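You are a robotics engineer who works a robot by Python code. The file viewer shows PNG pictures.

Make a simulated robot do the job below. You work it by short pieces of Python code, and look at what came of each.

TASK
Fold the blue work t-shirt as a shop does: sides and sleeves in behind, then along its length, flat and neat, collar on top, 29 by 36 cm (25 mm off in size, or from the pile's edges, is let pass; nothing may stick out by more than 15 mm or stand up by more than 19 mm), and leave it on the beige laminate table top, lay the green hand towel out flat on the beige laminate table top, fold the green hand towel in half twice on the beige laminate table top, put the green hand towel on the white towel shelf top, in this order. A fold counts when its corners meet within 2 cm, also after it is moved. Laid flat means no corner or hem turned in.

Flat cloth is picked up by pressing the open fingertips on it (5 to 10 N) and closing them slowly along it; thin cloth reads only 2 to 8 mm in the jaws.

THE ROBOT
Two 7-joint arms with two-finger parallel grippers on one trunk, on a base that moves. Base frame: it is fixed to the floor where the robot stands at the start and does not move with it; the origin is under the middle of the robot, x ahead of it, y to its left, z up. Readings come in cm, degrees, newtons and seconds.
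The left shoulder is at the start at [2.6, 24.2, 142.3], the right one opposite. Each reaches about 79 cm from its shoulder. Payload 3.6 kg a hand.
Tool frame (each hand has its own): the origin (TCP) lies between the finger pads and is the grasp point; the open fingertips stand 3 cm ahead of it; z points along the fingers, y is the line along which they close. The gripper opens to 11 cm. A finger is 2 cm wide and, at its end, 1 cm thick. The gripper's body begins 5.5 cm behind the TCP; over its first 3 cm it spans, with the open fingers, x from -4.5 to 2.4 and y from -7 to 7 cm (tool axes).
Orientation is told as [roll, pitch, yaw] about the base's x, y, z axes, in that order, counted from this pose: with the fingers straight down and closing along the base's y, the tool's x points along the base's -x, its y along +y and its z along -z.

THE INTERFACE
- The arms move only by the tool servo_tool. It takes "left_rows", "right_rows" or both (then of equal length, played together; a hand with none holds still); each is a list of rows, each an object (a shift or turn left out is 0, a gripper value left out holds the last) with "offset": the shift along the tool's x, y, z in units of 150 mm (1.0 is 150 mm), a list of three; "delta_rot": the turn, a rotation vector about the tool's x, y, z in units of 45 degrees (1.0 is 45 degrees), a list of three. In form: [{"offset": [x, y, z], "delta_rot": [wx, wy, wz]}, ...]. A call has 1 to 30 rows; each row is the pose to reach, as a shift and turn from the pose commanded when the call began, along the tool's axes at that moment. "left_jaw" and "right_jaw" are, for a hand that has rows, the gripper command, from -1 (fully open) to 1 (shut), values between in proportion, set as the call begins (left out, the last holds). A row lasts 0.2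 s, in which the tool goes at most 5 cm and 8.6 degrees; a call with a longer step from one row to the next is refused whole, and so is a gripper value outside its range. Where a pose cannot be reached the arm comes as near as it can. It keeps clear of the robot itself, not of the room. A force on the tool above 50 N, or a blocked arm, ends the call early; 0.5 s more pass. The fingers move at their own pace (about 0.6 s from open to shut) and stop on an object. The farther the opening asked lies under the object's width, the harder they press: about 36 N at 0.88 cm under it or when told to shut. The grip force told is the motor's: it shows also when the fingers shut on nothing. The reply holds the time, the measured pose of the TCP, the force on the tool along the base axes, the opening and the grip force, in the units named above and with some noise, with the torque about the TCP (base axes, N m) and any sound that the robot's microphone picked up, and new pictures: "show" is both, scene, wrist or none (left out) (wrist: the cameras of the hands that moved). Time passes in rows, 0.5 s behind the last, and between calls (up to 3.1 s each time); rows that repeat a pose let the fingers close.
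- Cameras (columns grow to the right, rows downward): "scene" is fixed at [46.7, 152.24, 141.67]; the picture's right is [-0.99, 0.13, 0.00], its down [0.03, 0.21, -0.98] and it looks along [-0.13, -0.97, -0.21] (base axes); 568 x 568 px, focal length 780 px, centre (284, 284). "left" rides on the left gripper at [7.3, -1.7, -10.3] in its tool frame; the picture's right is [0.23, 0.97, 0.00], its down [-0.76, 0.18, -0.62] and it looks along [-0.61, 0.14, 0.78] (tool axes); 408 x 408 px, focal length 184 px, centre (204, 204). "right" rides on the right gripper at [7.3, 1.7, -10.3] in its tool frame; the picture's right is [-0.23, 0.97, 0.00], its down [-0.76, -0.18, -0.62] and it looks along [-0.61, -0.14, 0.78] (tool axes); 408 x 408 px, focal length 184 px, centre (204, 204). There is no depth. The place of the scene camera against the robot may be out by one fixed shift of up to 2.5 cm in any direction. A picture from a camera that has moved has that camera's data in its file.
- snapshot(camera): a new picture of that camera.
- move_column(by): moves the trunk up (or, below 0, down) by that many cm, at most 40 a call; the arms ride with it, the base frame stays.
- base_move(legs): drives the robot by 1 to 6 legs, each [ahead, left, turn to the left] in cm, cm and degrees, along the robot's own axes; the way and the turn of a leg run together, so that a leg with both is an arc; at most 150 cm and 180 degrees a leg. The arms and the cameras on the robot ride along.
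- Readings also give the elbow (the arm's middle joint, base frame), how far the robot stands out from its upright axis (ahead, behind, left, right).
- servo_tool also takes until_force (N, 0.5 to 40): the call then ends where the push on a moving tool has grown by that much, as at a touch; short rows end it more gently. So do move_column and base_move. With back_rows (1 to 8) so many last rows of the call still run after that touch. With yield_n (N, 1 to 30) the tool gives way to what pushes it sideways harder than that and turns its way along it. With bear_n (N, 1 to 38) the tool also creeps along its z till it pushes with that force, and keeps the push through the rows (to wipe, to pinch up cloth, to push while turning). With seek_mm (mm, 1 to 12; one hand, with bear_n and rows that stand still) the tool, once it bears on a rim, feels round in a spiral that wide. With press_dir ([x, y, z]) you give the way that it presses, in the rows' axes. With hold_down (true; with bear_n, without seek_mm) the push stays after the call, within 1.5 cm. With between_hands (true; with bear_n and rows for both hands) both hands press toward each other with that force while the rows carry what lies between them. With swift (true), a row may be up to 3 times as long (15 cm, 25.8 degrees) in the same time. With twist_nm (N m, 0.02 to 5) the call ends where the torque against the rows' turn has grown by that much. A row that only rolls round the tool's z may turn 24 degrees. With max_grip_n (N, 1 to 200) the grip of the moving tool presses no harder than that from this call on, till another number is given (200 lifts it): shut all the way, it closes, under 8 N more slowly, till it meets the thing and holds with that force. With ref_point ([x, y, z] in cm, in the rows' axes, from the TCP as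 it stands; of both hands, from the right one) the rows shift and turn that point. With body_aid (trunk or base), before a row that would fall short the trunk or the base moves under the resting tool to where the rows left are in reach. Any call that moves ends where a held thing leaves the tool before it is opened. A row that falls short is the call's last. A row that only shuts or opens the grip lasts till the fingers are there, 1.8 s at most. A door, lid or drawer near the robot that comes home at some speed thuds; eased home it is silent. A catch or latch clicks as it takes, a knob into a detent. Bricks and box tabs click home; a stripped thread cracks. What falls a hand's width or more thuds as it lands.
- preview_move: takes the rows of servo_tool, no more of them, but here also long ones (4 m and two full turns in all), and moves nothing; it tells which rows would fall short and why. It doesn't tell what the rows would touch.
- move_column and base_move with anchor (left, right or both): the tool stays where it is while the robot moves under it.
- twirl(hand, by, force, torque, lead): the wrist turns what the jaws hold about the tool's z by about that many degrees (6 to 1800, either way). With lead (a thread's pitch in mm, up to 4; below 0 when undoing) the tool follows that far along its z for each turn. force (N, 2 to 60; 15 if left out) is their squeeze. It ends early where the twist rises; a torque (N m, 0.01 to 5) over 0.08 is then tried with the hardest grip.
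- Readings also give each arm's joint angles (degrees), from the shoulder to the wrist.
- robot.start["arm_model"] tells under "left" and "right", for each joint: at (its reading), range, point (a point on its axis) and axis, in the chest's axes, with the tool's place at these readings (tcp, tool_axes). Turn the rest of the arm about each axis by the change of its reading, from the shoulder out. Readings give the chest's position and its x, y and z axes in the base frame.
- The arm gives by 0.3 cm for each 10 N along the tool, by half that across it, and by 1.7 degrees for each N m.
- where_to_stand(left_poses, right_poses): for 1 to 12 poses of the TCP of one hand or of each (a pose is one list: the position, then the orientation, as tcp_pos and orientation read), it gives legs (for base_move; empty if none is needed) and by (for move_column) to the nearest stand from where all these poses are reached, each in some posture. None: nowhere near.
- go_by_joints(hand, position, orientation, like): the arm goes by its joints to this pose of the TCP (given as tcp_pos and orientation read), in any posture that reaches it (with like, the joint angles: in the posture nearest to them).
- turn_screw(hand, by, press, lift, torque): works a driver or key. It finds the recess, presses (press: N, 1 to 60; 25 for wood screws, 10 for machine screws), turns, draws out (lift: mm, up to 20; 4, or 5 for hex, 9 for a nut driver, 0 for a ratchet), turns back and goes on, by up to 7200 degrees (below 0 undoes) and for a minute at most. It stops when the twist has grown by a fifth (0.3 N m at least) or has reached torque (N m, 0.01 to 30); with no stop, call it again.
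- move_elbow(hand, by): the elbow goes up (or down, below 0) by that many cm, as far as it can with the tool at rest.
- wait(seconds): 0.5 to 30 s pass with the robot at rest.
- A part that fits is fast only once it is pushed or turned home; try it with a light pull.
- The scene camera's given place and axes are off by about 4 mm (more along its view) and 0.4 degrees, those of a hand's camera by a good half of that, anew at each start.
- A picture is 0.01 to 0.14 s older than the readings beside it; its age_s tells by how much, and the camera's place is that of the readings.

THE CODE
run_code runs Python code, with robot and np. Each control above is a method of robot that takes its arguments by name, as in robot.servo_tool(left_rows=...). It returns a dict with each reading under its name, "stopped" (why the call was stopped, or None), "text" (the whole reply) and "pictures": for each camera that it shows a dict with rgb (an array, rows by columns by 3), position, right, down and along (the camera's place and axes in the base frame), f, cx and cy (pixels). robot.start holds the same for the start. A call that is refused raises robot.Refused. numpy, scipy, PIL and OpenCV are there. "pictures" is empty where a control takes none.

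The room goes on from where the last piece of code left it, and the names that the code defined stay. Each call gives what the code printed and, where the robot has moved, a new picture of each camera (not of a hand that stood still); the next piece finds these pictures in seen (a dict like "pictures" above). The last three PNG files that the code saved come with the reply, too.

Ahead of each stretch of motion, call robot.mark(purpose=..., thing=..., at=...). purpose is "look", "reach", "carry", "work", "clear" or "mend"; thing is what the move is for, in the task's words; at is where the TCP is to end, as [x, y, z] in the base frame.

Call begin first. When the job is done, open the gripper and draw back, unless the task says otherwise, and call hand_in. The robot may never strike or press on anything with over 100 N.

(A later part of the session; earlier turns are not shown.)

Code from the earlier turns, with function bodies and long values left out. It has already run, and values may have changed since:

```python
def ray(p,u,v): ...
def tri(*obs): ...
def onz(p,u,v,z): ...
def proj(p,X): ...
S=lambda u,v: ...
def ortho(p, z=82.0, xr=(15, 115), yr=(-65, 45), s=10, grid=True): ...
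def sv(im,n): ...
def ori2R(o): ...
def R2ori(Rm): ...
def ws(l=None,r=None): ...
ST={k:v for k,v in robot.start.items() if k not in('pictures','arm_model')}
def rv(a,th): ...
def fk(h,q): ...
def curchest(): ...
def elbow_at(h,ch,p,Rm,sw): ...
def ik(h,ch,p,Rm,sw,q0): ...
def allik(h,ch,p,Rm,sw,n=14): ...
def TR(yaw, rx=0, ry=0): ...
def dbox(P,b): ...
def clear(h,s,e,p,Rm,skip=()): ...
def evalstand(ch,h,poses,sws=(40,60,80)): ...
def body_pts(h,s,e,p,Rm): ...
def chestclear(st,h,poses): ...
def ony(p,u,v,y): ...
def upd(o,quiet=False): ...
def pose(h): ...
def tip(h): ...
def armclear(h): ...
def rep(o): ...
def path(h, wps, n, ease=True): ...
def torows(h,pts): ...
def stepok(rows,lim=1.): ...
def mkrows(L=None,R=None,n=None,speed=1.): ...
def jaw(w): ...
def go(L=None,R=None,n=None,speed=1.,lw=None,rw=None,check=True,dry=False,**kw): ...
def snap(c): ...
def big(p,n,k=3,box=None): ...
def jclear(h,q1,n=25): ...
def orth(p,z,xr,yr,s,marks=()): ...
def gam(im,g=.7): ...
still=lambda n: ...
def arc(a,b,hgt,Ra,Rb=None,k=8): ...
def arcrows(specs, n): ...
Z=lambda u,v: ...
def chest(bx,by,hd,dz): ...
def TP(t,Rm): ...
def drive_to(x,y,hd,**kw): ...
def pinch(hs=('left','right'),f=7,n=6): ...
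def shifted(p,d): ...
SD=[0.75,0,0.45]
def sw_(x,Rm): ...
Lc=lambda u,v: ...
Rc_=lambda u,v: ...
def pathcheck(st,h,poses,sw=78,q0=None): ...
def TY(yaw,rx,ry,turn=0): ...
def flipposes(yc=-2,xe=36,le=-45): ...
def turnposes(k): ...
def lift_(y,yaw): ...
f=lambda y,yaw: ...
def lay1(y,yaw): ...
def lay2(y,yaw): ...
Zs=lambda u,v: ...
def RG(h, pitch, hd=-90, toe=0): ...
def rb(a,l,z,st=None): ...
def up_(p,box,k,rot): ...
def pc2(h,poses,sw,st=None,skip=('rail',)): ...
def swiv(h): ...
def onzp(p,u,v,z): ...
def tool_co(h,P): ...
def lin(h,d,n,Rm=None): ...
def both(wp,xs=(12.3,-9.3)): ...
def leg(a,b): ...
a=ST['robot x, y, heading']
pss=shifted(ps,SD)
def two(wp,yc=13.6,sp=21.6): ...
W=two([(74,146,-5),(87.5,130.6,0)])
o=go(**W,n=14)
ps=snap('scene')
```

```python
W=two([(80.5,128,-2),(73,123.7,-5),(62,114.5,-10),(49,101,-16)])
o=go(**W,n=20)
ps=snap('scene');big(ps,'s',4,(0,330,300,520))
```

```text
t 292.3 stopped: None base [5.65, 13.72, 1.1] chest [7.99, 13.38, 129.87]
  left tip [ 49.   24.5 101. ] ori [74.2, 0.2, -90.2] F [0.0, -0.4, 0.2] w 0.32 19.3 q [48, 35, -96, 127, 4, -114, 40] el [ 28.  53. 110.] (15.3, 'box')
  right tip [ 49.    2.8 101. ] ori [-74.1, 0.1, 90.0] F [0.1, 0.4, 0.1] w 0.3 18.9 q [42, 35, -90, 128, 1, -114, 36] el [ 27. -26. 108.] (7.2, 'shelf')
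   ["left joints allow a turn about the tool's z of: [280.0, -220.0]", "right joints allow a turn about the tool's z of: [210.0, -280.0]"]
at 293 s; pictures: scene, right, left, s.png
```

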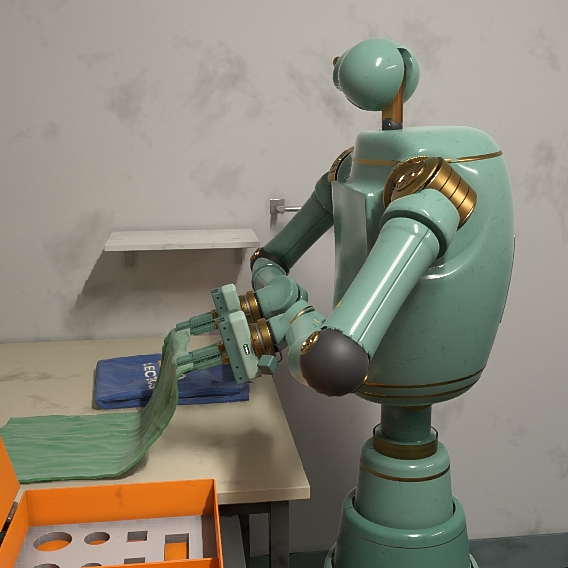

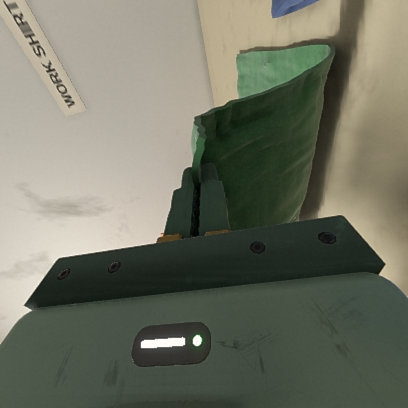

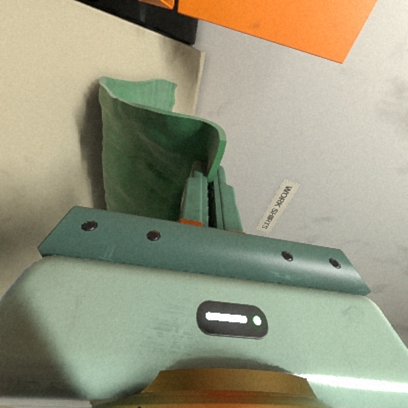

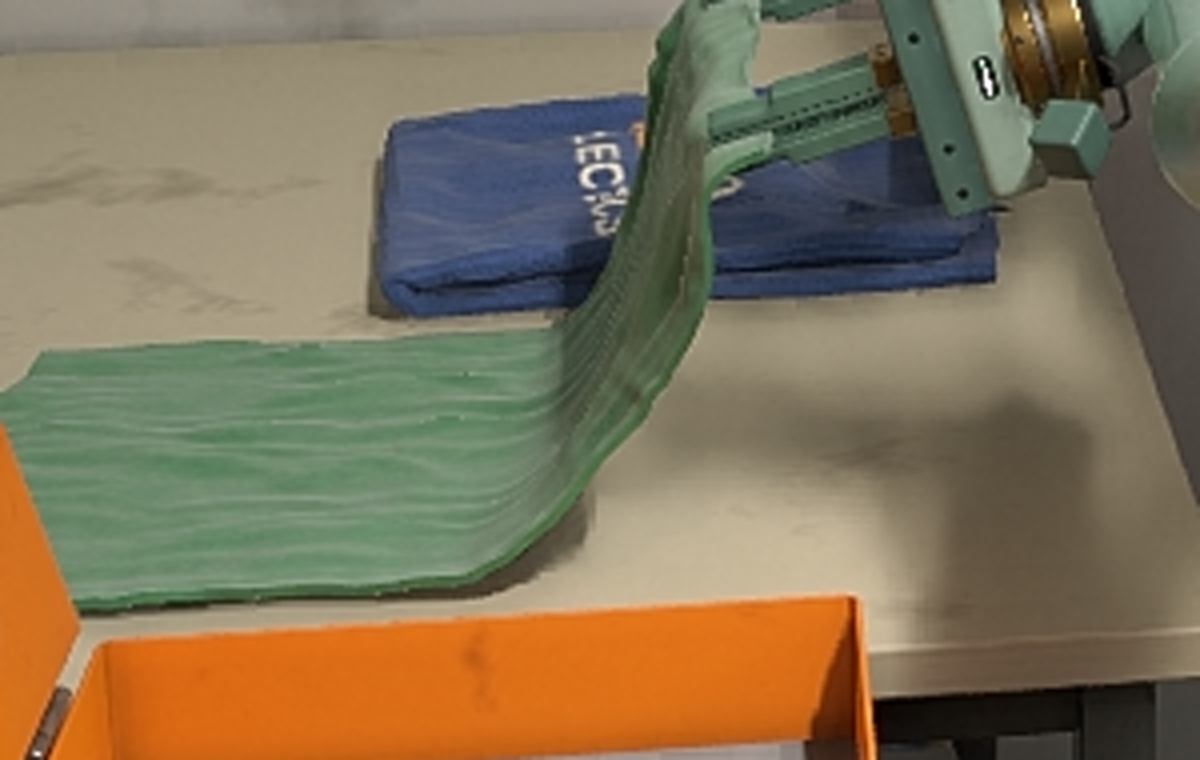

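```python
o=drive_to(-18,13.6,0,anchor='both')
if o['stopped'] is None:
    W=two([(39,92,-18),(33.5,86.3,-20),(31.3,84.0,-20)])
    o=go(**W,n=13)
ps=snap('scene');big(ps,'s',3,(0,330,360,520))
```

```text
t 298.8 stopped: None base [-18.29, 13.1, -0.1] chest [-16.22, 13.2, 129.87]
  left tip [ 48.5  24.5 100.9] ori [73.8, 0.2, -90.2] F [0.2, -0.2, -0.2] w 0.32 19.1 q [70, 24, -97, 82, 7, -70, 32] el [ 13.  47. 117.] (15.5, 'box')
  right tip [ 48.5   2.7 101. ] ori [-74.2, 0.2, 90.2] F [0.0, 0.1, 0.3] w 0.3 18.9 q [66, 23, -92, 81, 5, -70, 28] el [ 12. -20. 116.] (19.1, 'shelf')
t 302.3 stopped: None base [-18.28, 13.1, -0.1] chest [-16.25, 13.2, 129.83]
  left tip [31.3 24.3 84. ] ori [70.1, 0.1, -90.2] F [0.4, -0.1, 0.2] w 0.32 18.8 q [45, 25, -102, 88, -10, -86, 50] el [  5.  48. 107.] (20.3, 'box')
  right tip [31.3  2.8 84. ] ori [-70.0, -0.1, 90.0] F [0.1, 0.2, 0.0] w 0.3 19.1 q [42, 24, -98, 87, -12, -85, 46] el [  4. -21. 106.] (24.1, 'rail')
   ["left joints allow a turn about the tool's z of: [260.0, -190.0]", "right joints allow a turn about the tool's z of: [180.0, -260.0]"]
at 302 s; pictures: scene, right, left, s.png
```

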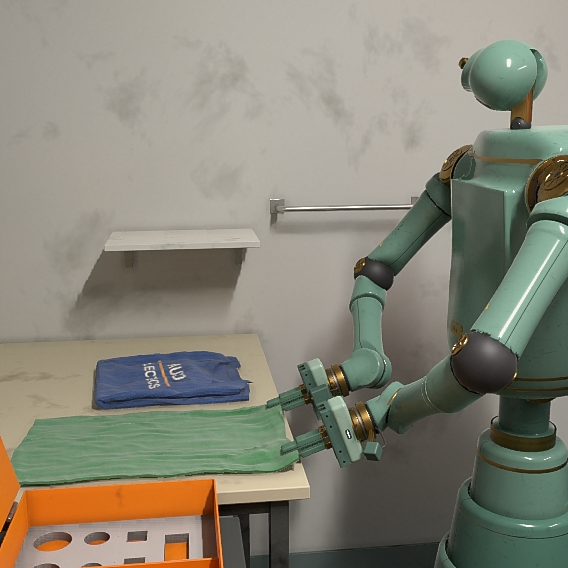

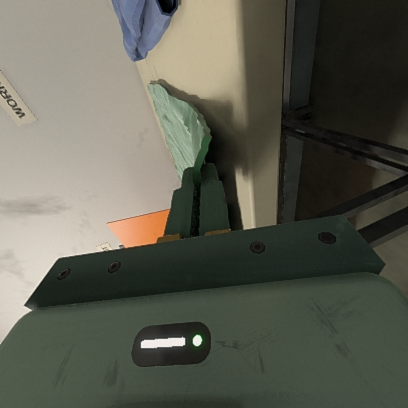

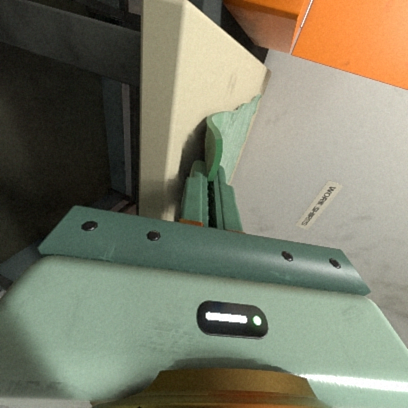

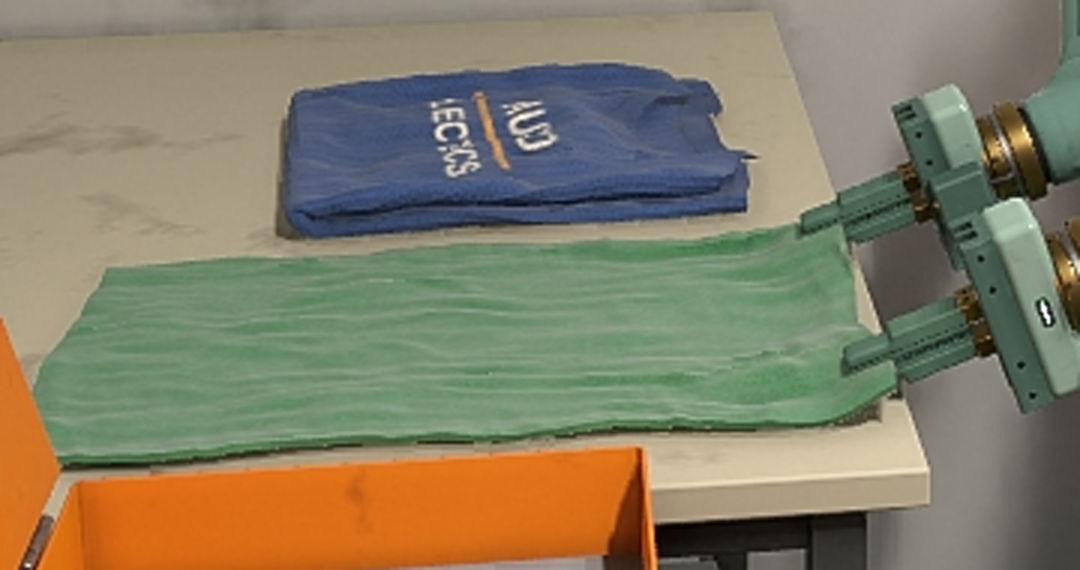

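```python
robot.mark(purpose='clear',thing='green hand towel',at=[24,24.4,90])
W=two([(31.0,84.4,-20),(28.3,84.5,-20),(26,85.2,-22),(26,89,-32)])
o=go(**W,n=9,lw=2.0,rw=2.0)
ps=snap('scene');big(ps,'s',4,(0,370,330,520))
sv(orth(shifted(ps,SD),82.5,(20,85),(-10,40),14),'o')
```

```text
t 304.6 stopped: None base [-18.28, 13.1, -0.1] chest [-16.26, 13.21, 129.88]
  left tip [26.  24.4 89. ] ori [58.0, 0.2, -90.0] F [0.1, 0.1, 0.1] w 2.02 0.0 q [45, 33, -95, 112, 9, -97, 37] el [  4.  52. 109.] (25.7, 'box')
  right tip [26.   2.8 89. ] ori [-57.9, 0.1, 90.3] F [0.0, 0.2, 0.0] w 2.0 0.0 q [41, 32, -91, 111, 8, -96, 33] el [  3. -25. 107.] (20.3, 'rail')
   ["left joints allow a turn about the tool's z of: [260.0, -210.0]", "right joints allow a turn about the tool's z of: [210.0, -260.0]"]
at 305 s; pictures: scene, right, left, s.png, o.png
```

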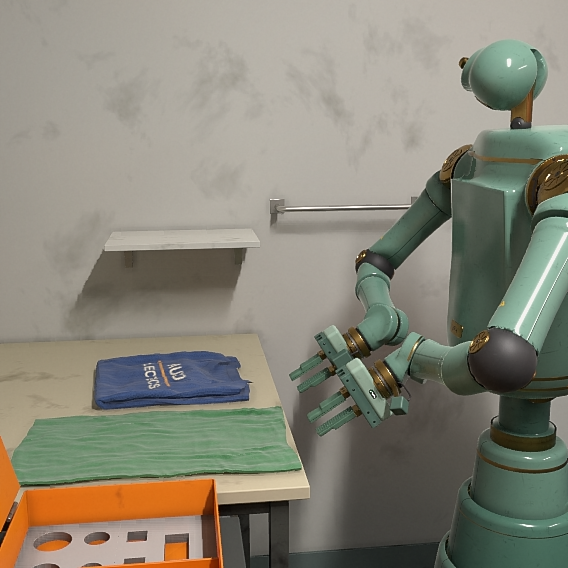

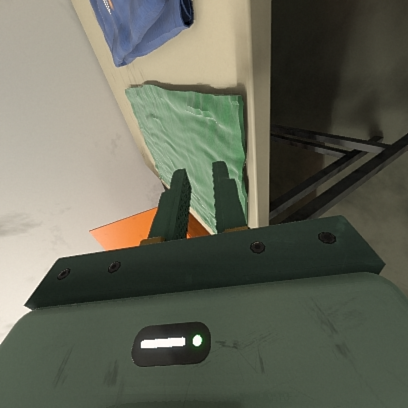

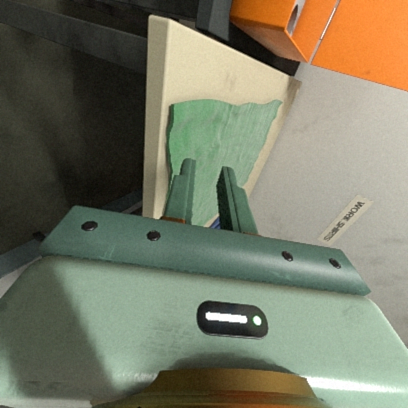

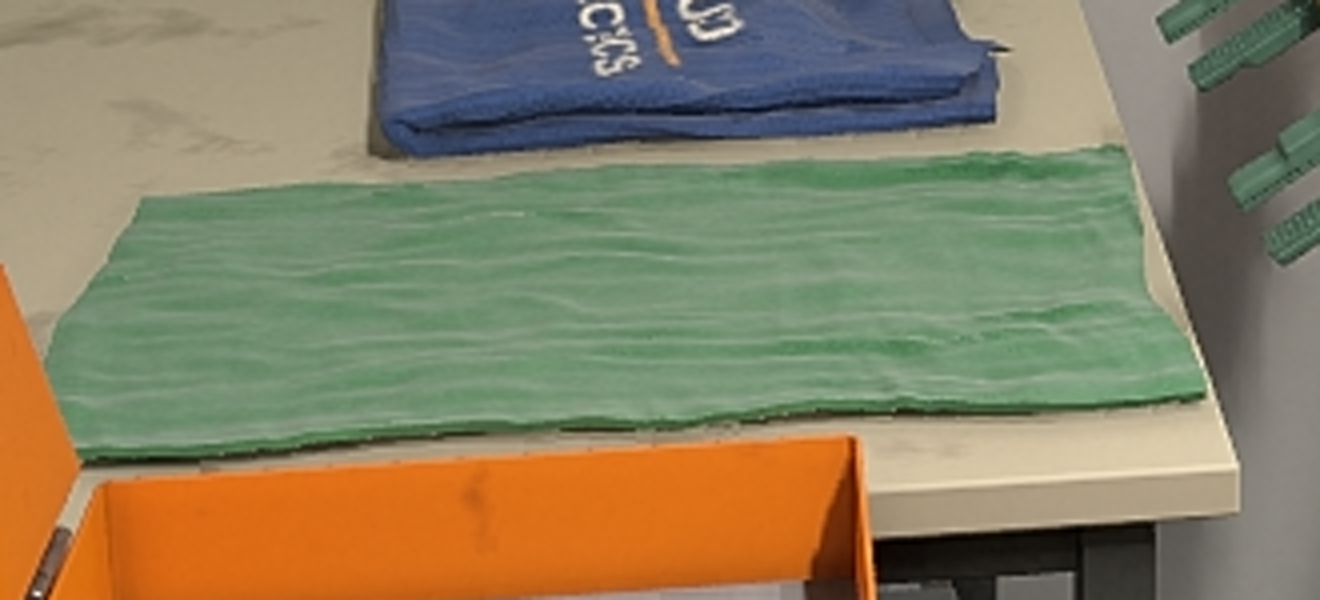

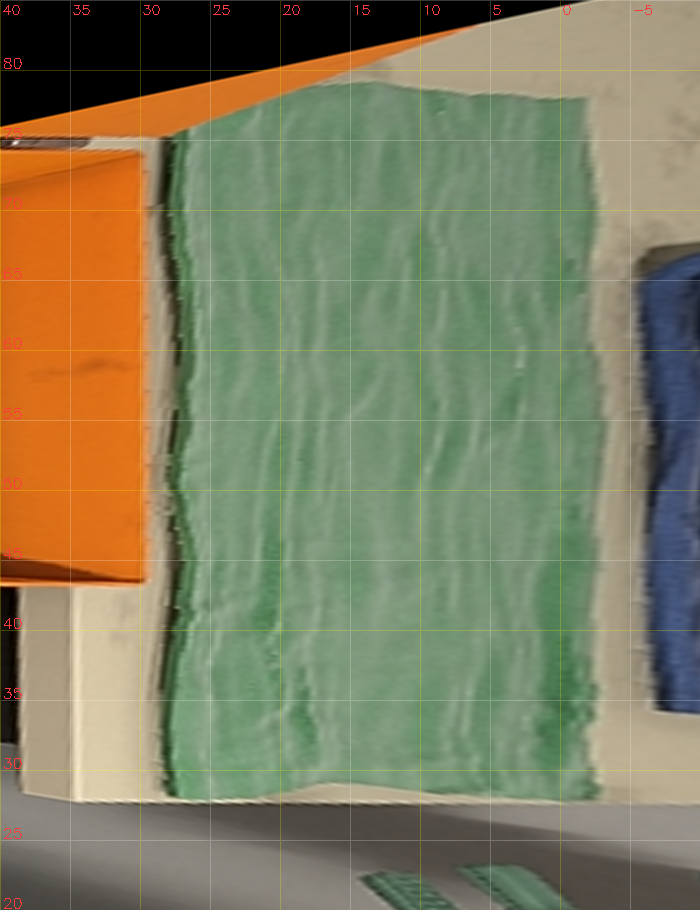

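```python
pl=snap('left');pr=snap('right');ps=snap('scene');pss=shifted(ps,SD)
sv(up_(pl,(150,75,310,200),7,0),'l');sv(up_(pr,(110,70,270,240),6,0),'r')
print('near +y',tri((pss,301,469),(pl,168.5,106)),onzp(pl,168.5,106,82.5))
print('near -y',tri((pss,281.5,407),(pr,243.5,94.5)),onzp(pr,243.5,94.5,82.5))
print('far -y',tri((pss,35,419.5),(pr,126,89)))
```

```text
near +y (array([28.3, 27.7, 82.6]), [0.16, 0.16]) [28.7 27.6 82.5]
near -y (array([27.8, -1.3, 82.7]), [0.14, 0.14]) [27.9 -1.2 82.5]
far -y (array([78.2, -2.4, 81.9]), [0.33, 0.33])
at 305 s; pictures: l.png, r.png
```

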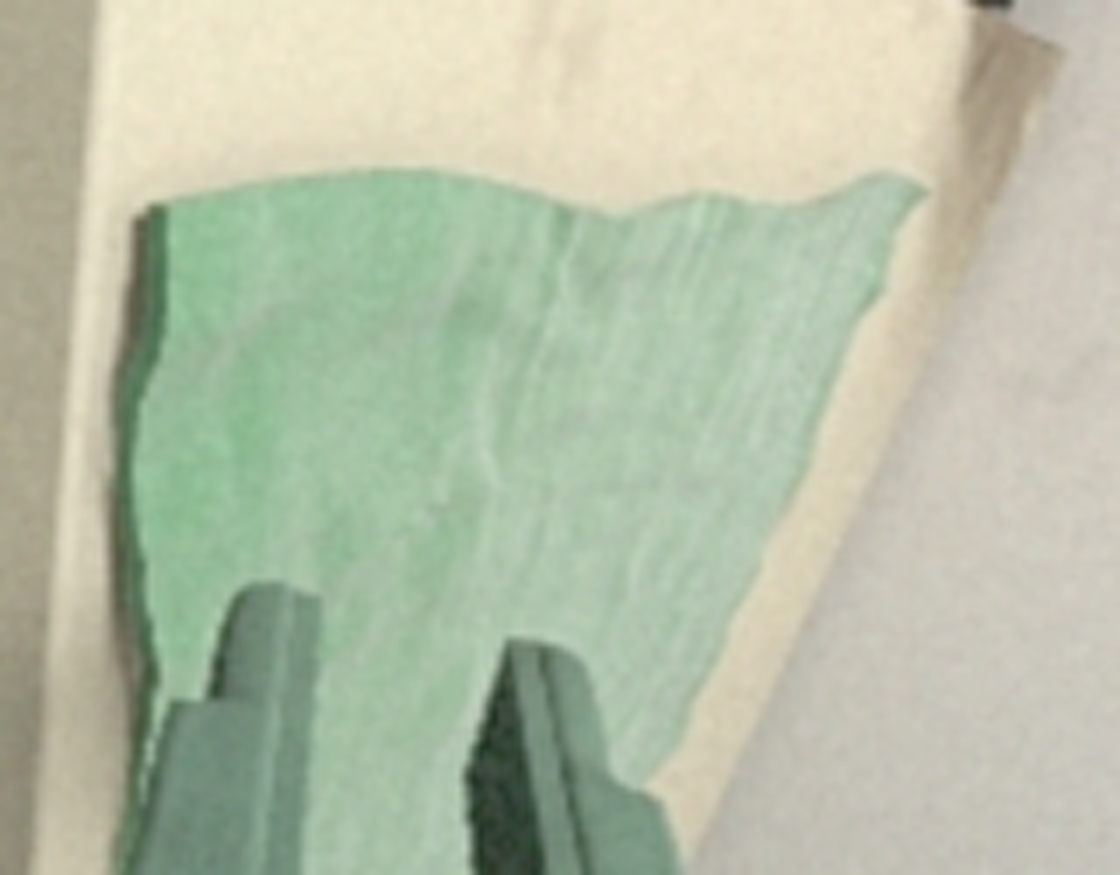

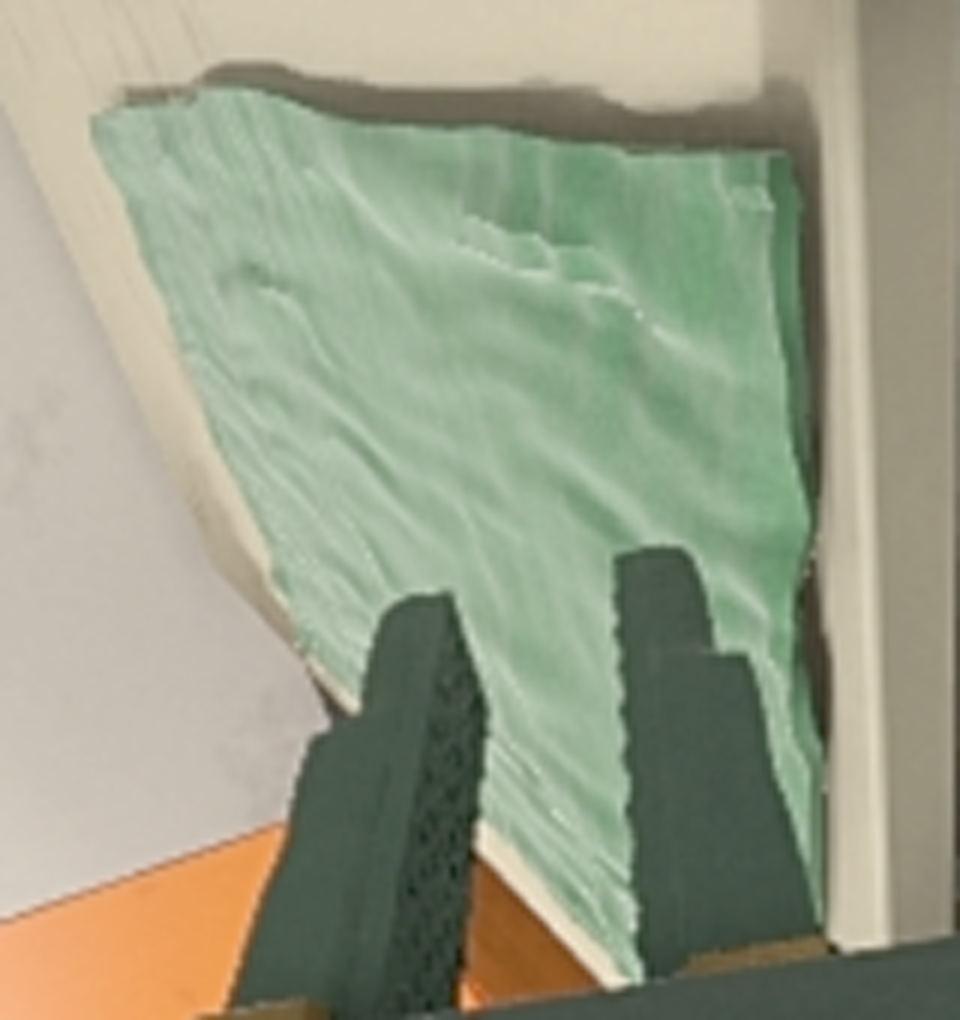

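```python
robot.mark(purpose='reach',thing='green hand towel',at=[24.5,24.2,84])
W=two([(32,87.8,-42),(35.7,84.3,-46)],yc=13.2,sp=22)
o=go(**W,n=6)
o=upd(robot.servo_tool(left_rows=still(4),right_rows=still(4),bear_n=4))
```

```text
t 306.3 stopped: None base [-18.28, 13.1, -0.1] chest [-16.23, 13.2, 129.89]
  left tip [35.8 24.2 84.3] ori [44.1, -0.3, -89.9] F [-0.2, -0.2, 0.2] w 2.02 0.1 q [56, 26, -94, 87, 27, -72, 20] el [  9.  48. 112.] (15.3, 'box')
  right tip [35.8  2.1 84.3] ori [-44.2, 0.1, 89.5] F [0.3, 0.0, 0.4] w 2.0 0.0 q [52, 25, -89, 87, 26, -73, 17] el [  8. -22. 110.] (21.0, 'shelf')
   ["left joints allow a turn about the tool's z of: [230.0, -220.0]", "right joints allow a turn about the tool's z of: [200.0, -230.0]"]
t 307.4 stopped: None base [-18.28, 13.1, -0.1] chest [-16.25, 13.21, 129.9]
  left tip [36.  24.2 84.1] ori [44.1, -0.3, -89.9] F [-0.3, 0.0, 1.3] w 2.0 0.1 q [56, 25, -94, 86, 27, -71, 20] el [  9.  48. 112.] (15.0, 'box')
  right tip [36.1  2.2 84.1] ori [-44.3, 0.1, 89.6] F [0.2, 0.1, 0.4] w 2.0 0.1 q [52, 25, -89, 86, 26, -72, 17] el [  8. -22. 110.] (21.0, 'shelf')
   ["left joints allow a turn about the tool's z of: [230.0, -220.0]", "right joints allow a turn about the tool's z of: [200.0, -230.0]"]
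at 307 s; pictures: scene, right, left
```

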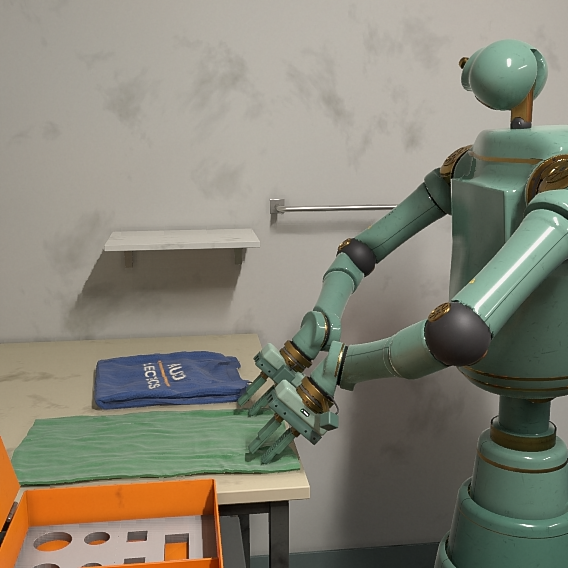

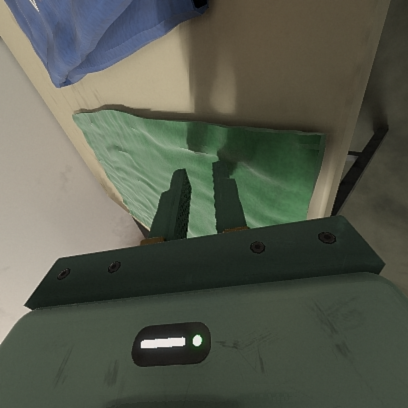

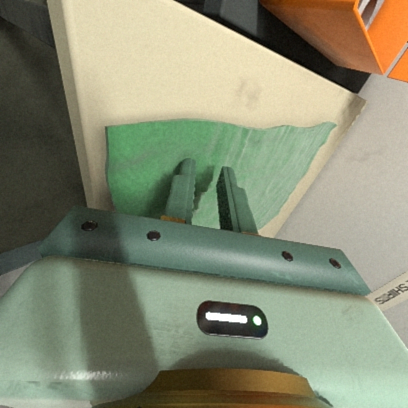

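```python
def seq(h,ds):
    a=tip(h);Rm=pose(h)[1];return torows(h,[(a+np.array(d),Rm) for d in ds])
def slide_rows(h,dz,v,n):
    return seq(h,[[0,0,-dz]]*2+[np.array(v)*(i+1)/n+[0,0,-dz] for i in range(n)])
o=upd(robot.servo_tool(left_rows=slide_rows('left',.15,[-4.1,0,0],6),right_rows=slide_rows('right',.35,[-3.9,0,0],6),bear_n=3))
ps=snap('scene');big(ps,'s',5,(150,370,350,520))
```

```text
t 309.4 stopped: None base [-18.28, 13.1, -0.1] chest [-16.45, 13.18, 129.91]
  left tip [33.  24.2 83.8] ori [45.2, -0.3, -89.8] F [4.3, 0.3, 17.2] w 1.81 0.1 q [52, 27, -94, 92, 24, -76, 24] el [  7.  49. 110.] (16.9, 'box')
  right tip [33.3  2.1 83.5] ori [-45.1, 0.0, 89.6] F [4.0, 0.8, 15.5] w 1.81 0.0 q [49, 27, -89, 90, 22, -76, 20] el [  7. -22. 109.] (21.7, 'shelf')
   ["left joints allow a turn about the tool's z of: [240.0, -210.0]", "right joints allow a turn about the tool's z of: [200.0, -230.0]"]
at 309 s; pictures: scene, right, left, s.png
```

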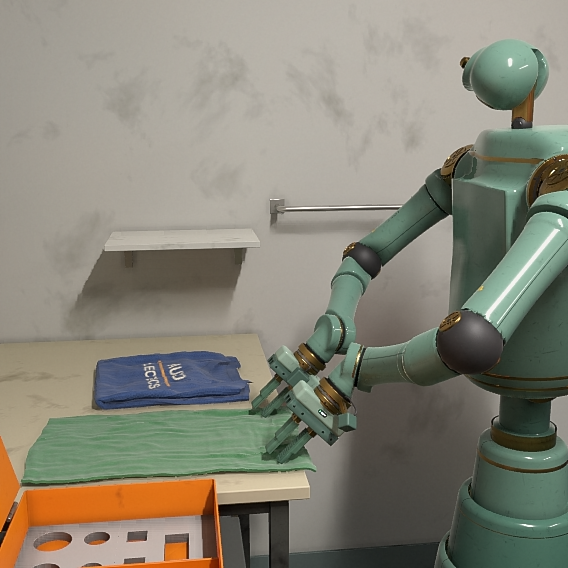

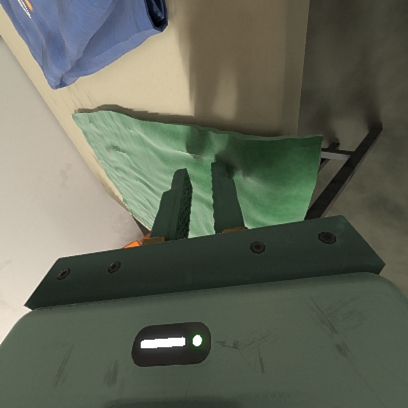

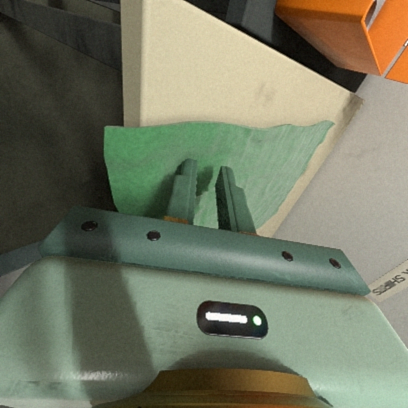

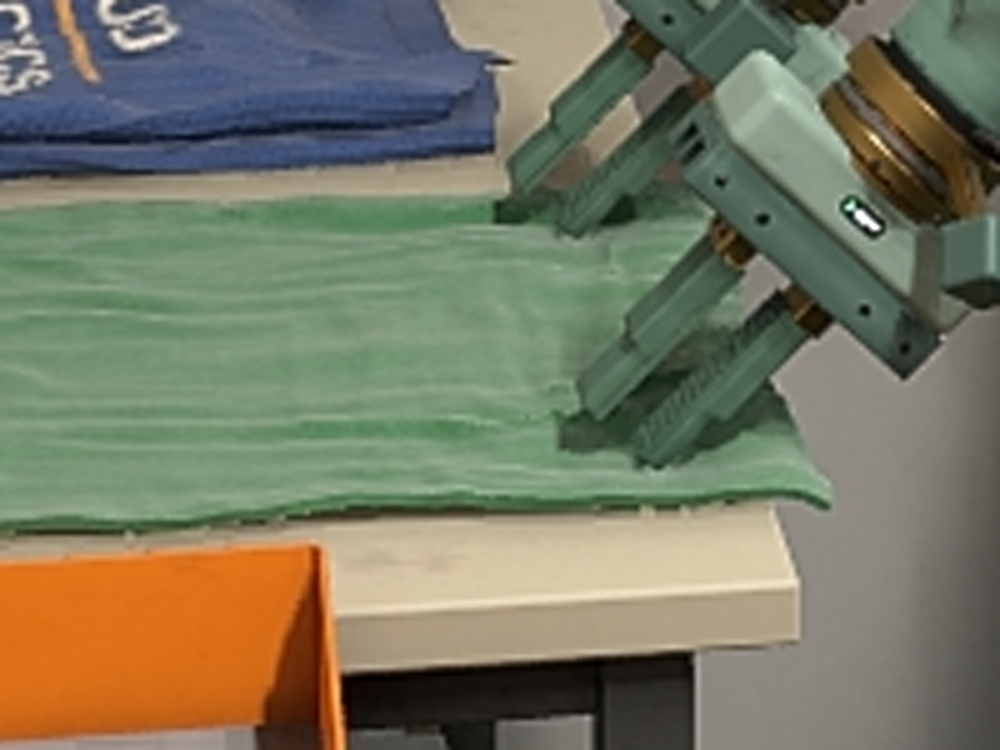

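```python
rows={}
for h,y in(('left',24.2),('right',2.2)):
    a=tip(h);Ra=pose(h)[1];k=1.0 if h=='left' else .85
    pts=[(a+[-.6*k,0,.12],Ra),(a+[-1.3*k,0,.15],Ra),(a+[-1.8*k,0,.18],Ra),(a+[-1.9*k,0,1.2],Ra)]
    for x,z,p in[(30,87,-42),(27.3,87.8,-36),(24.3,87.3,-29),(22,85.6,-23),(21,84,-19),(21,83.5,-18)]: pts.append((np.array([x,y,z]),RG(h,p,0)))
    rows[h+'_rows']=torows(h,pts)
print(robot.preview_move(**rows)['text'])
o=upd(robot.servo_tool(**rows))
pl=snap('left');pr=snap('right');ps=snap('scene');pss=shifted(ps,SD)
big(ps,'s',6,(230,380,370,520))
```

```text
every row is in reach
t 311.9 stopped: None base [-18.28, 13.1, -0.1] chest [-16.26, 13.19, 129.87]
  left tip [20.7 24.2 83. ] ori [70.8, 0.0, -90.1] F [0.1, -0.2, 0.4] w 2.02 0.0 q [32, 28, -102, 98, -16, -100, 53] el [ -1.  50. 104.] (29.6, 'box')
  right tip [20.8  2.1 83. ] ori [-70.8, 0.1, 90.0] F [0.4, 0.1, 0.4] w 2.0 0.0 q [29, 29, -97, 97, -20, -97, 50] el [ -2. -23. 104.] (21.9, 'rail')
   ["left joints allow a turn about the tool's z of: [270.0, -170.0]", "right joints allow a turn about the tool's z of: [170.0, -270.0]"]
at 312 s; pictures: scene, right, left, s.png
```

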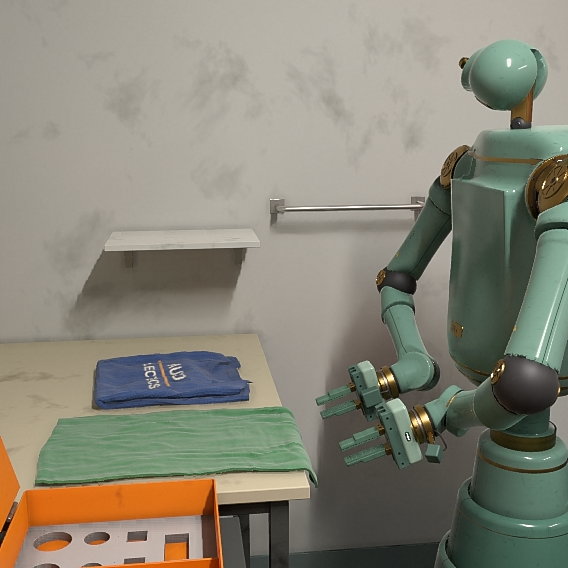

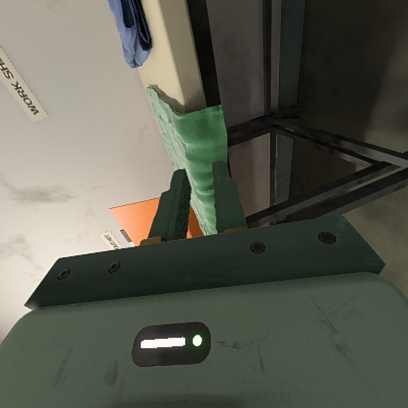

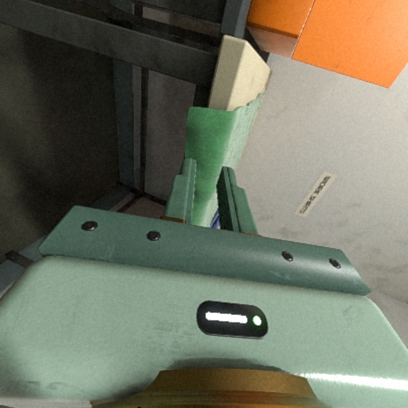

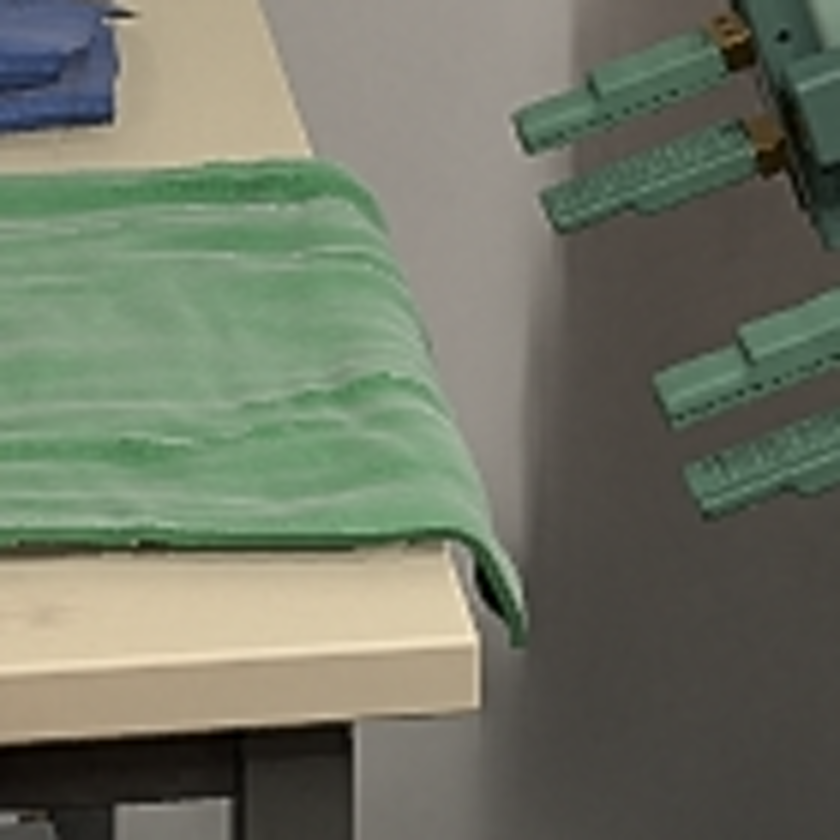

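```python
sv(up_(pl,(160,80,260,240),6,0),'l');sv(up_(pr,(150,80,260,240),6,0),'r')
print('L corner',tri((pss,316.3,487.3),(pl,189,107.5)))
for u,v in[(189,107.5),(187,130),(187,155)]: print([ony(pl,u,v,y) for y in(27.7,26,24.2,22)])
for u,v in[(221,104),(225,130),(227,155)]: print([ony(pr,u,v,y) for y in(-1.3,0.4,2.2,4)])
```

```text
L corner (array([25.5, 27.6, 78.9]), [0.06, 0.06])
[array([25. , 27.7, 79.1]), array([32.7, 26. , 76.2]), array([40.9, 24.2, 73.1]), array([50.8, 22. , 69.3])]
[array([19.1, 27.7, 81.5]), array([24.2, 26. , 79.6]), array([29.5, 24.2, 77.6]), array([36.1, 22. , 75.2])]
[array([15.7, 27.7, 83. ]), array([19.2, 26. , 81.7]), array([23. , 24.2, 80.4]), array([27.6, 22. , 78.9])]
[array([26.5, -1.3, 78.4]), array([34.7,  0.4, 75.1]), array([43.5,  2.2, 71.7]), array([52.3,  4. , 68.2])]
[array([19. , -1.3, 81.3]), array([24. ,  0.4, 79.3]), array([29.3,  2.2, 77.2]), array([34.6,  4. , 75.2])]
[array([15.6, -1.3, 82.8]), array([19.1,  0.4, 81.4]), array([22.7,  2.2, 80. ]), array([26.4,  4. , 78.6])]
at 312 s; pictures: l.png, r.png
```

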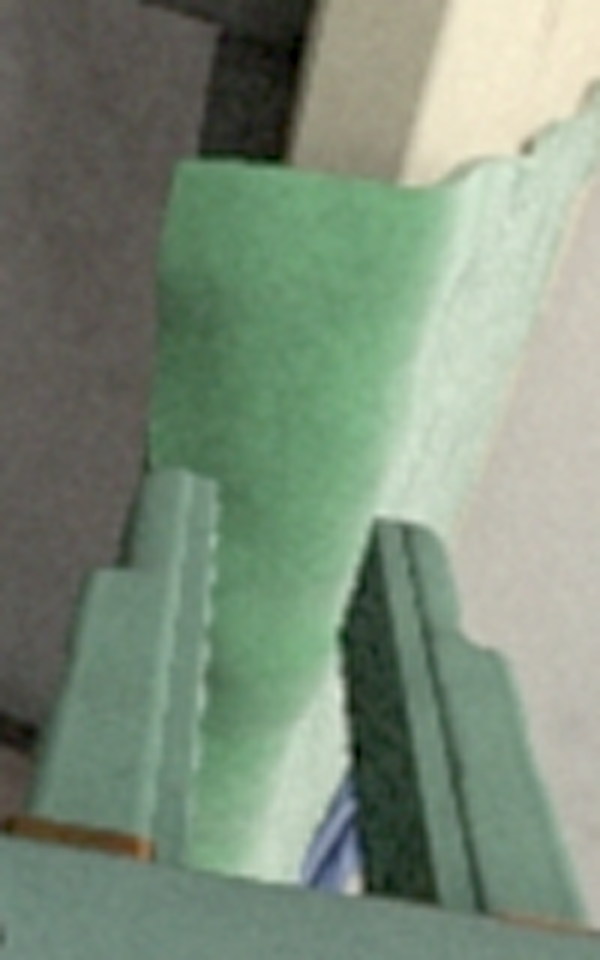

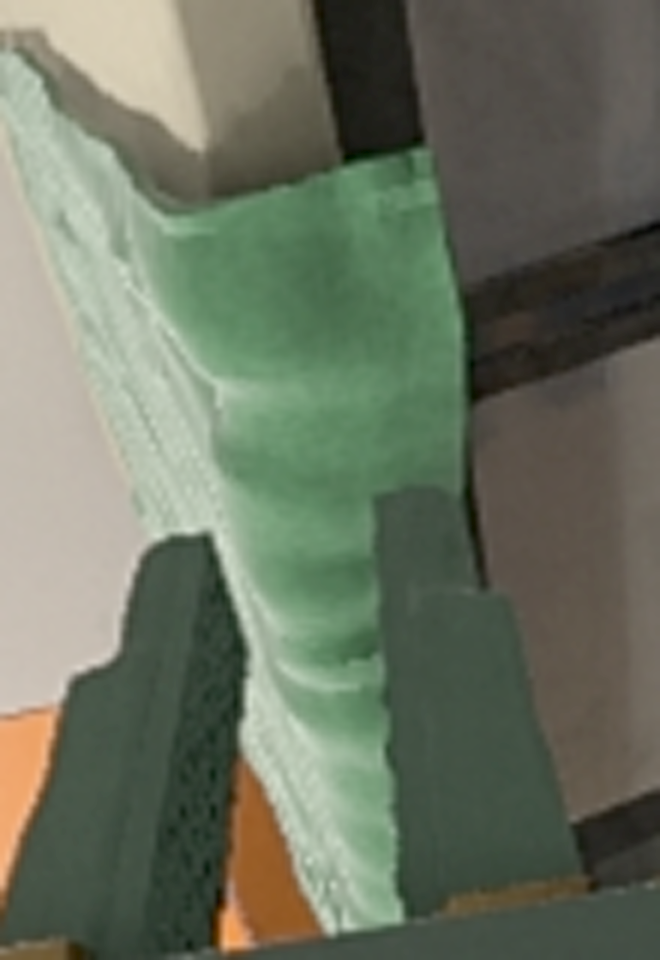

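```python
W=two([(22.5,81.2,-2),(27.2,80.9,4)],yc=13.2,sp=22)
o=go(**W,n=6,lw=6.5,rw=6.5,max_grip_n=200)
pl=snap('left');pr=snap('right');ps=snap('scene')
sv(np.hstack([up_(pl,(130,80,290,240),4,0),up_(pr,(120,80,280,240),4,0)]),'c');big(ps,'s',6,(230,380,370,520))
```

```text
t 314.2 stopped: None base [-18.28, 13.1, -0.1] chest [-16.26, 13.18, 129.88]
  left tip [27.3 24.3 80.8] ori [93.9, -0.1, -89.8] F [0.1, -0.1, 0.6] w 6.48 0.1 q [31, 13, -103, 56, -36, -101, 79] el [ -1.  41. 102.] (24.6, 'box')
  right tip [27.2  2.2 80.9] ori [-94.2, -0.1, 90.1] F [-0.1, 0.3, 0.6] w 6.53 0.1 q [28, 13, -97, 56, -42, -97, 76] el [ -2. -15. 101.] (30.1, 'rail')
   ["left joints allow a turn about the tool's z of: [270.0, -100.0]", "right joints allow a turn about the tool's z of: [100.0, -270.0]"]
at 314 s; pictures: scene, right, left, c.png, s.png
```

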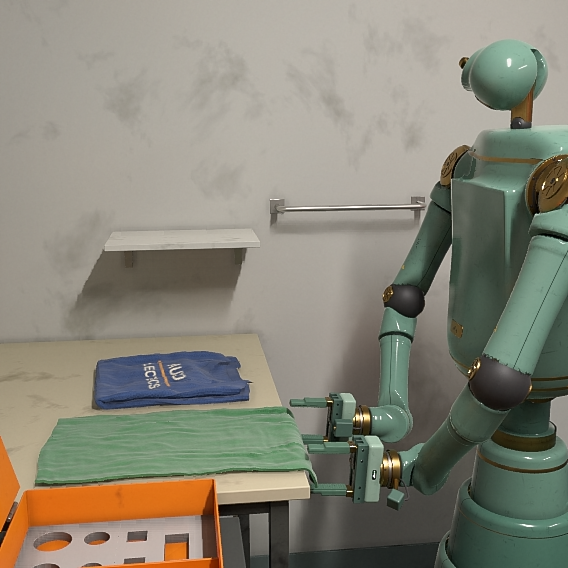

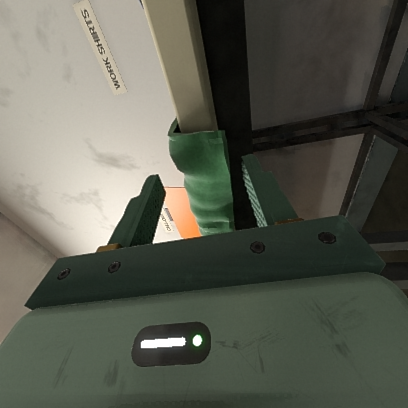

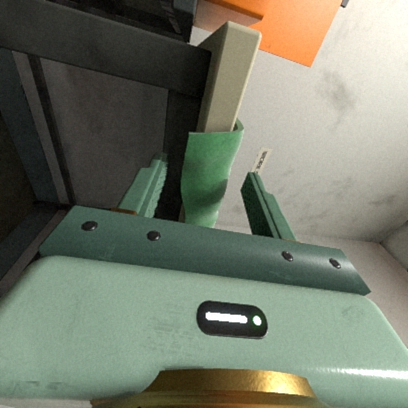

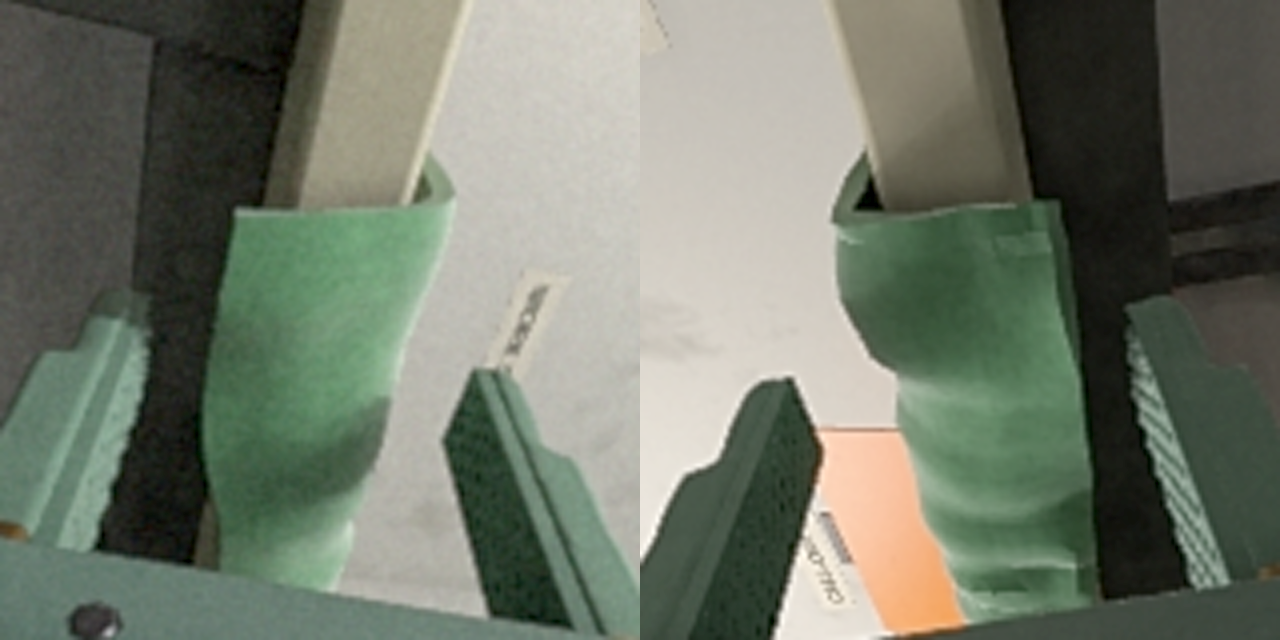

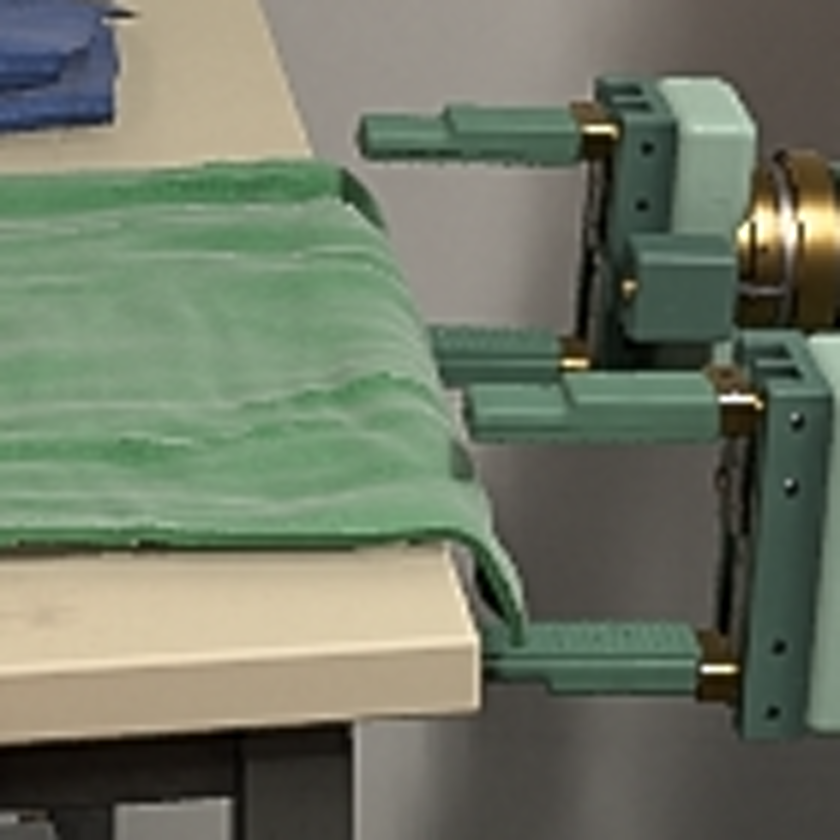

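```python
def scoop(low,ys,pit=4,w=6.5):
    return {h+'_rows':torows(h,[(np.array([x-w/2*np.sin(np.radians(pit)),y,z+w/2]),RG(h,pit,0)) for x,z in low]) for h,y in ys.items()}
o=upd(robot.servo_tool(**scoop([(27.35,78.3),(27.1,78.8),(26.3,79.3),(25.6,80.1),(25.3,81.1),(25.5,82.0)],{'left':24.2,'right':2.2})))
pl=snap('left');pr=snap('right');ps=snap('scene')
sv(np.hstack([up_(pl,(110,80,270,240),4,0),up_(pr,(140,80,300,240),4,0)]),'c');big(ps,'s',6,(230,380,370,520))
```

```text
t 315.8 stopped: None base [-18.28, 13.1, -0.1] chest [-16.26, 13.18, 129.89]
  left tip [25.2 24.2 85.3] ori [93.8, -0.1, -89.9] F [0.2, -0.1, 0.3] w 6.48 0.0 q [32, 21, -101, 76, -35, -105, 69] el [ -1.  46. 103.] (26.5, 'box')
  right tip [25.3  2.2 85.2] ori [-94.1, 0.0, 90.2] F [0.2, 0.2, 0.2] w 6.53 0.0 q [29, 21, -98, 75, -39, -102, 68] el [ -2. -19. 102.] (26.0, 'rail')
   ["left joints allow a turn about the tool's z of: [280.0, -110.0]", "right joints allow a turn about the tool's z of: [110.0, -280.0]"]
at 316 s; pictures: scene, right, left, c.png, s.png
```

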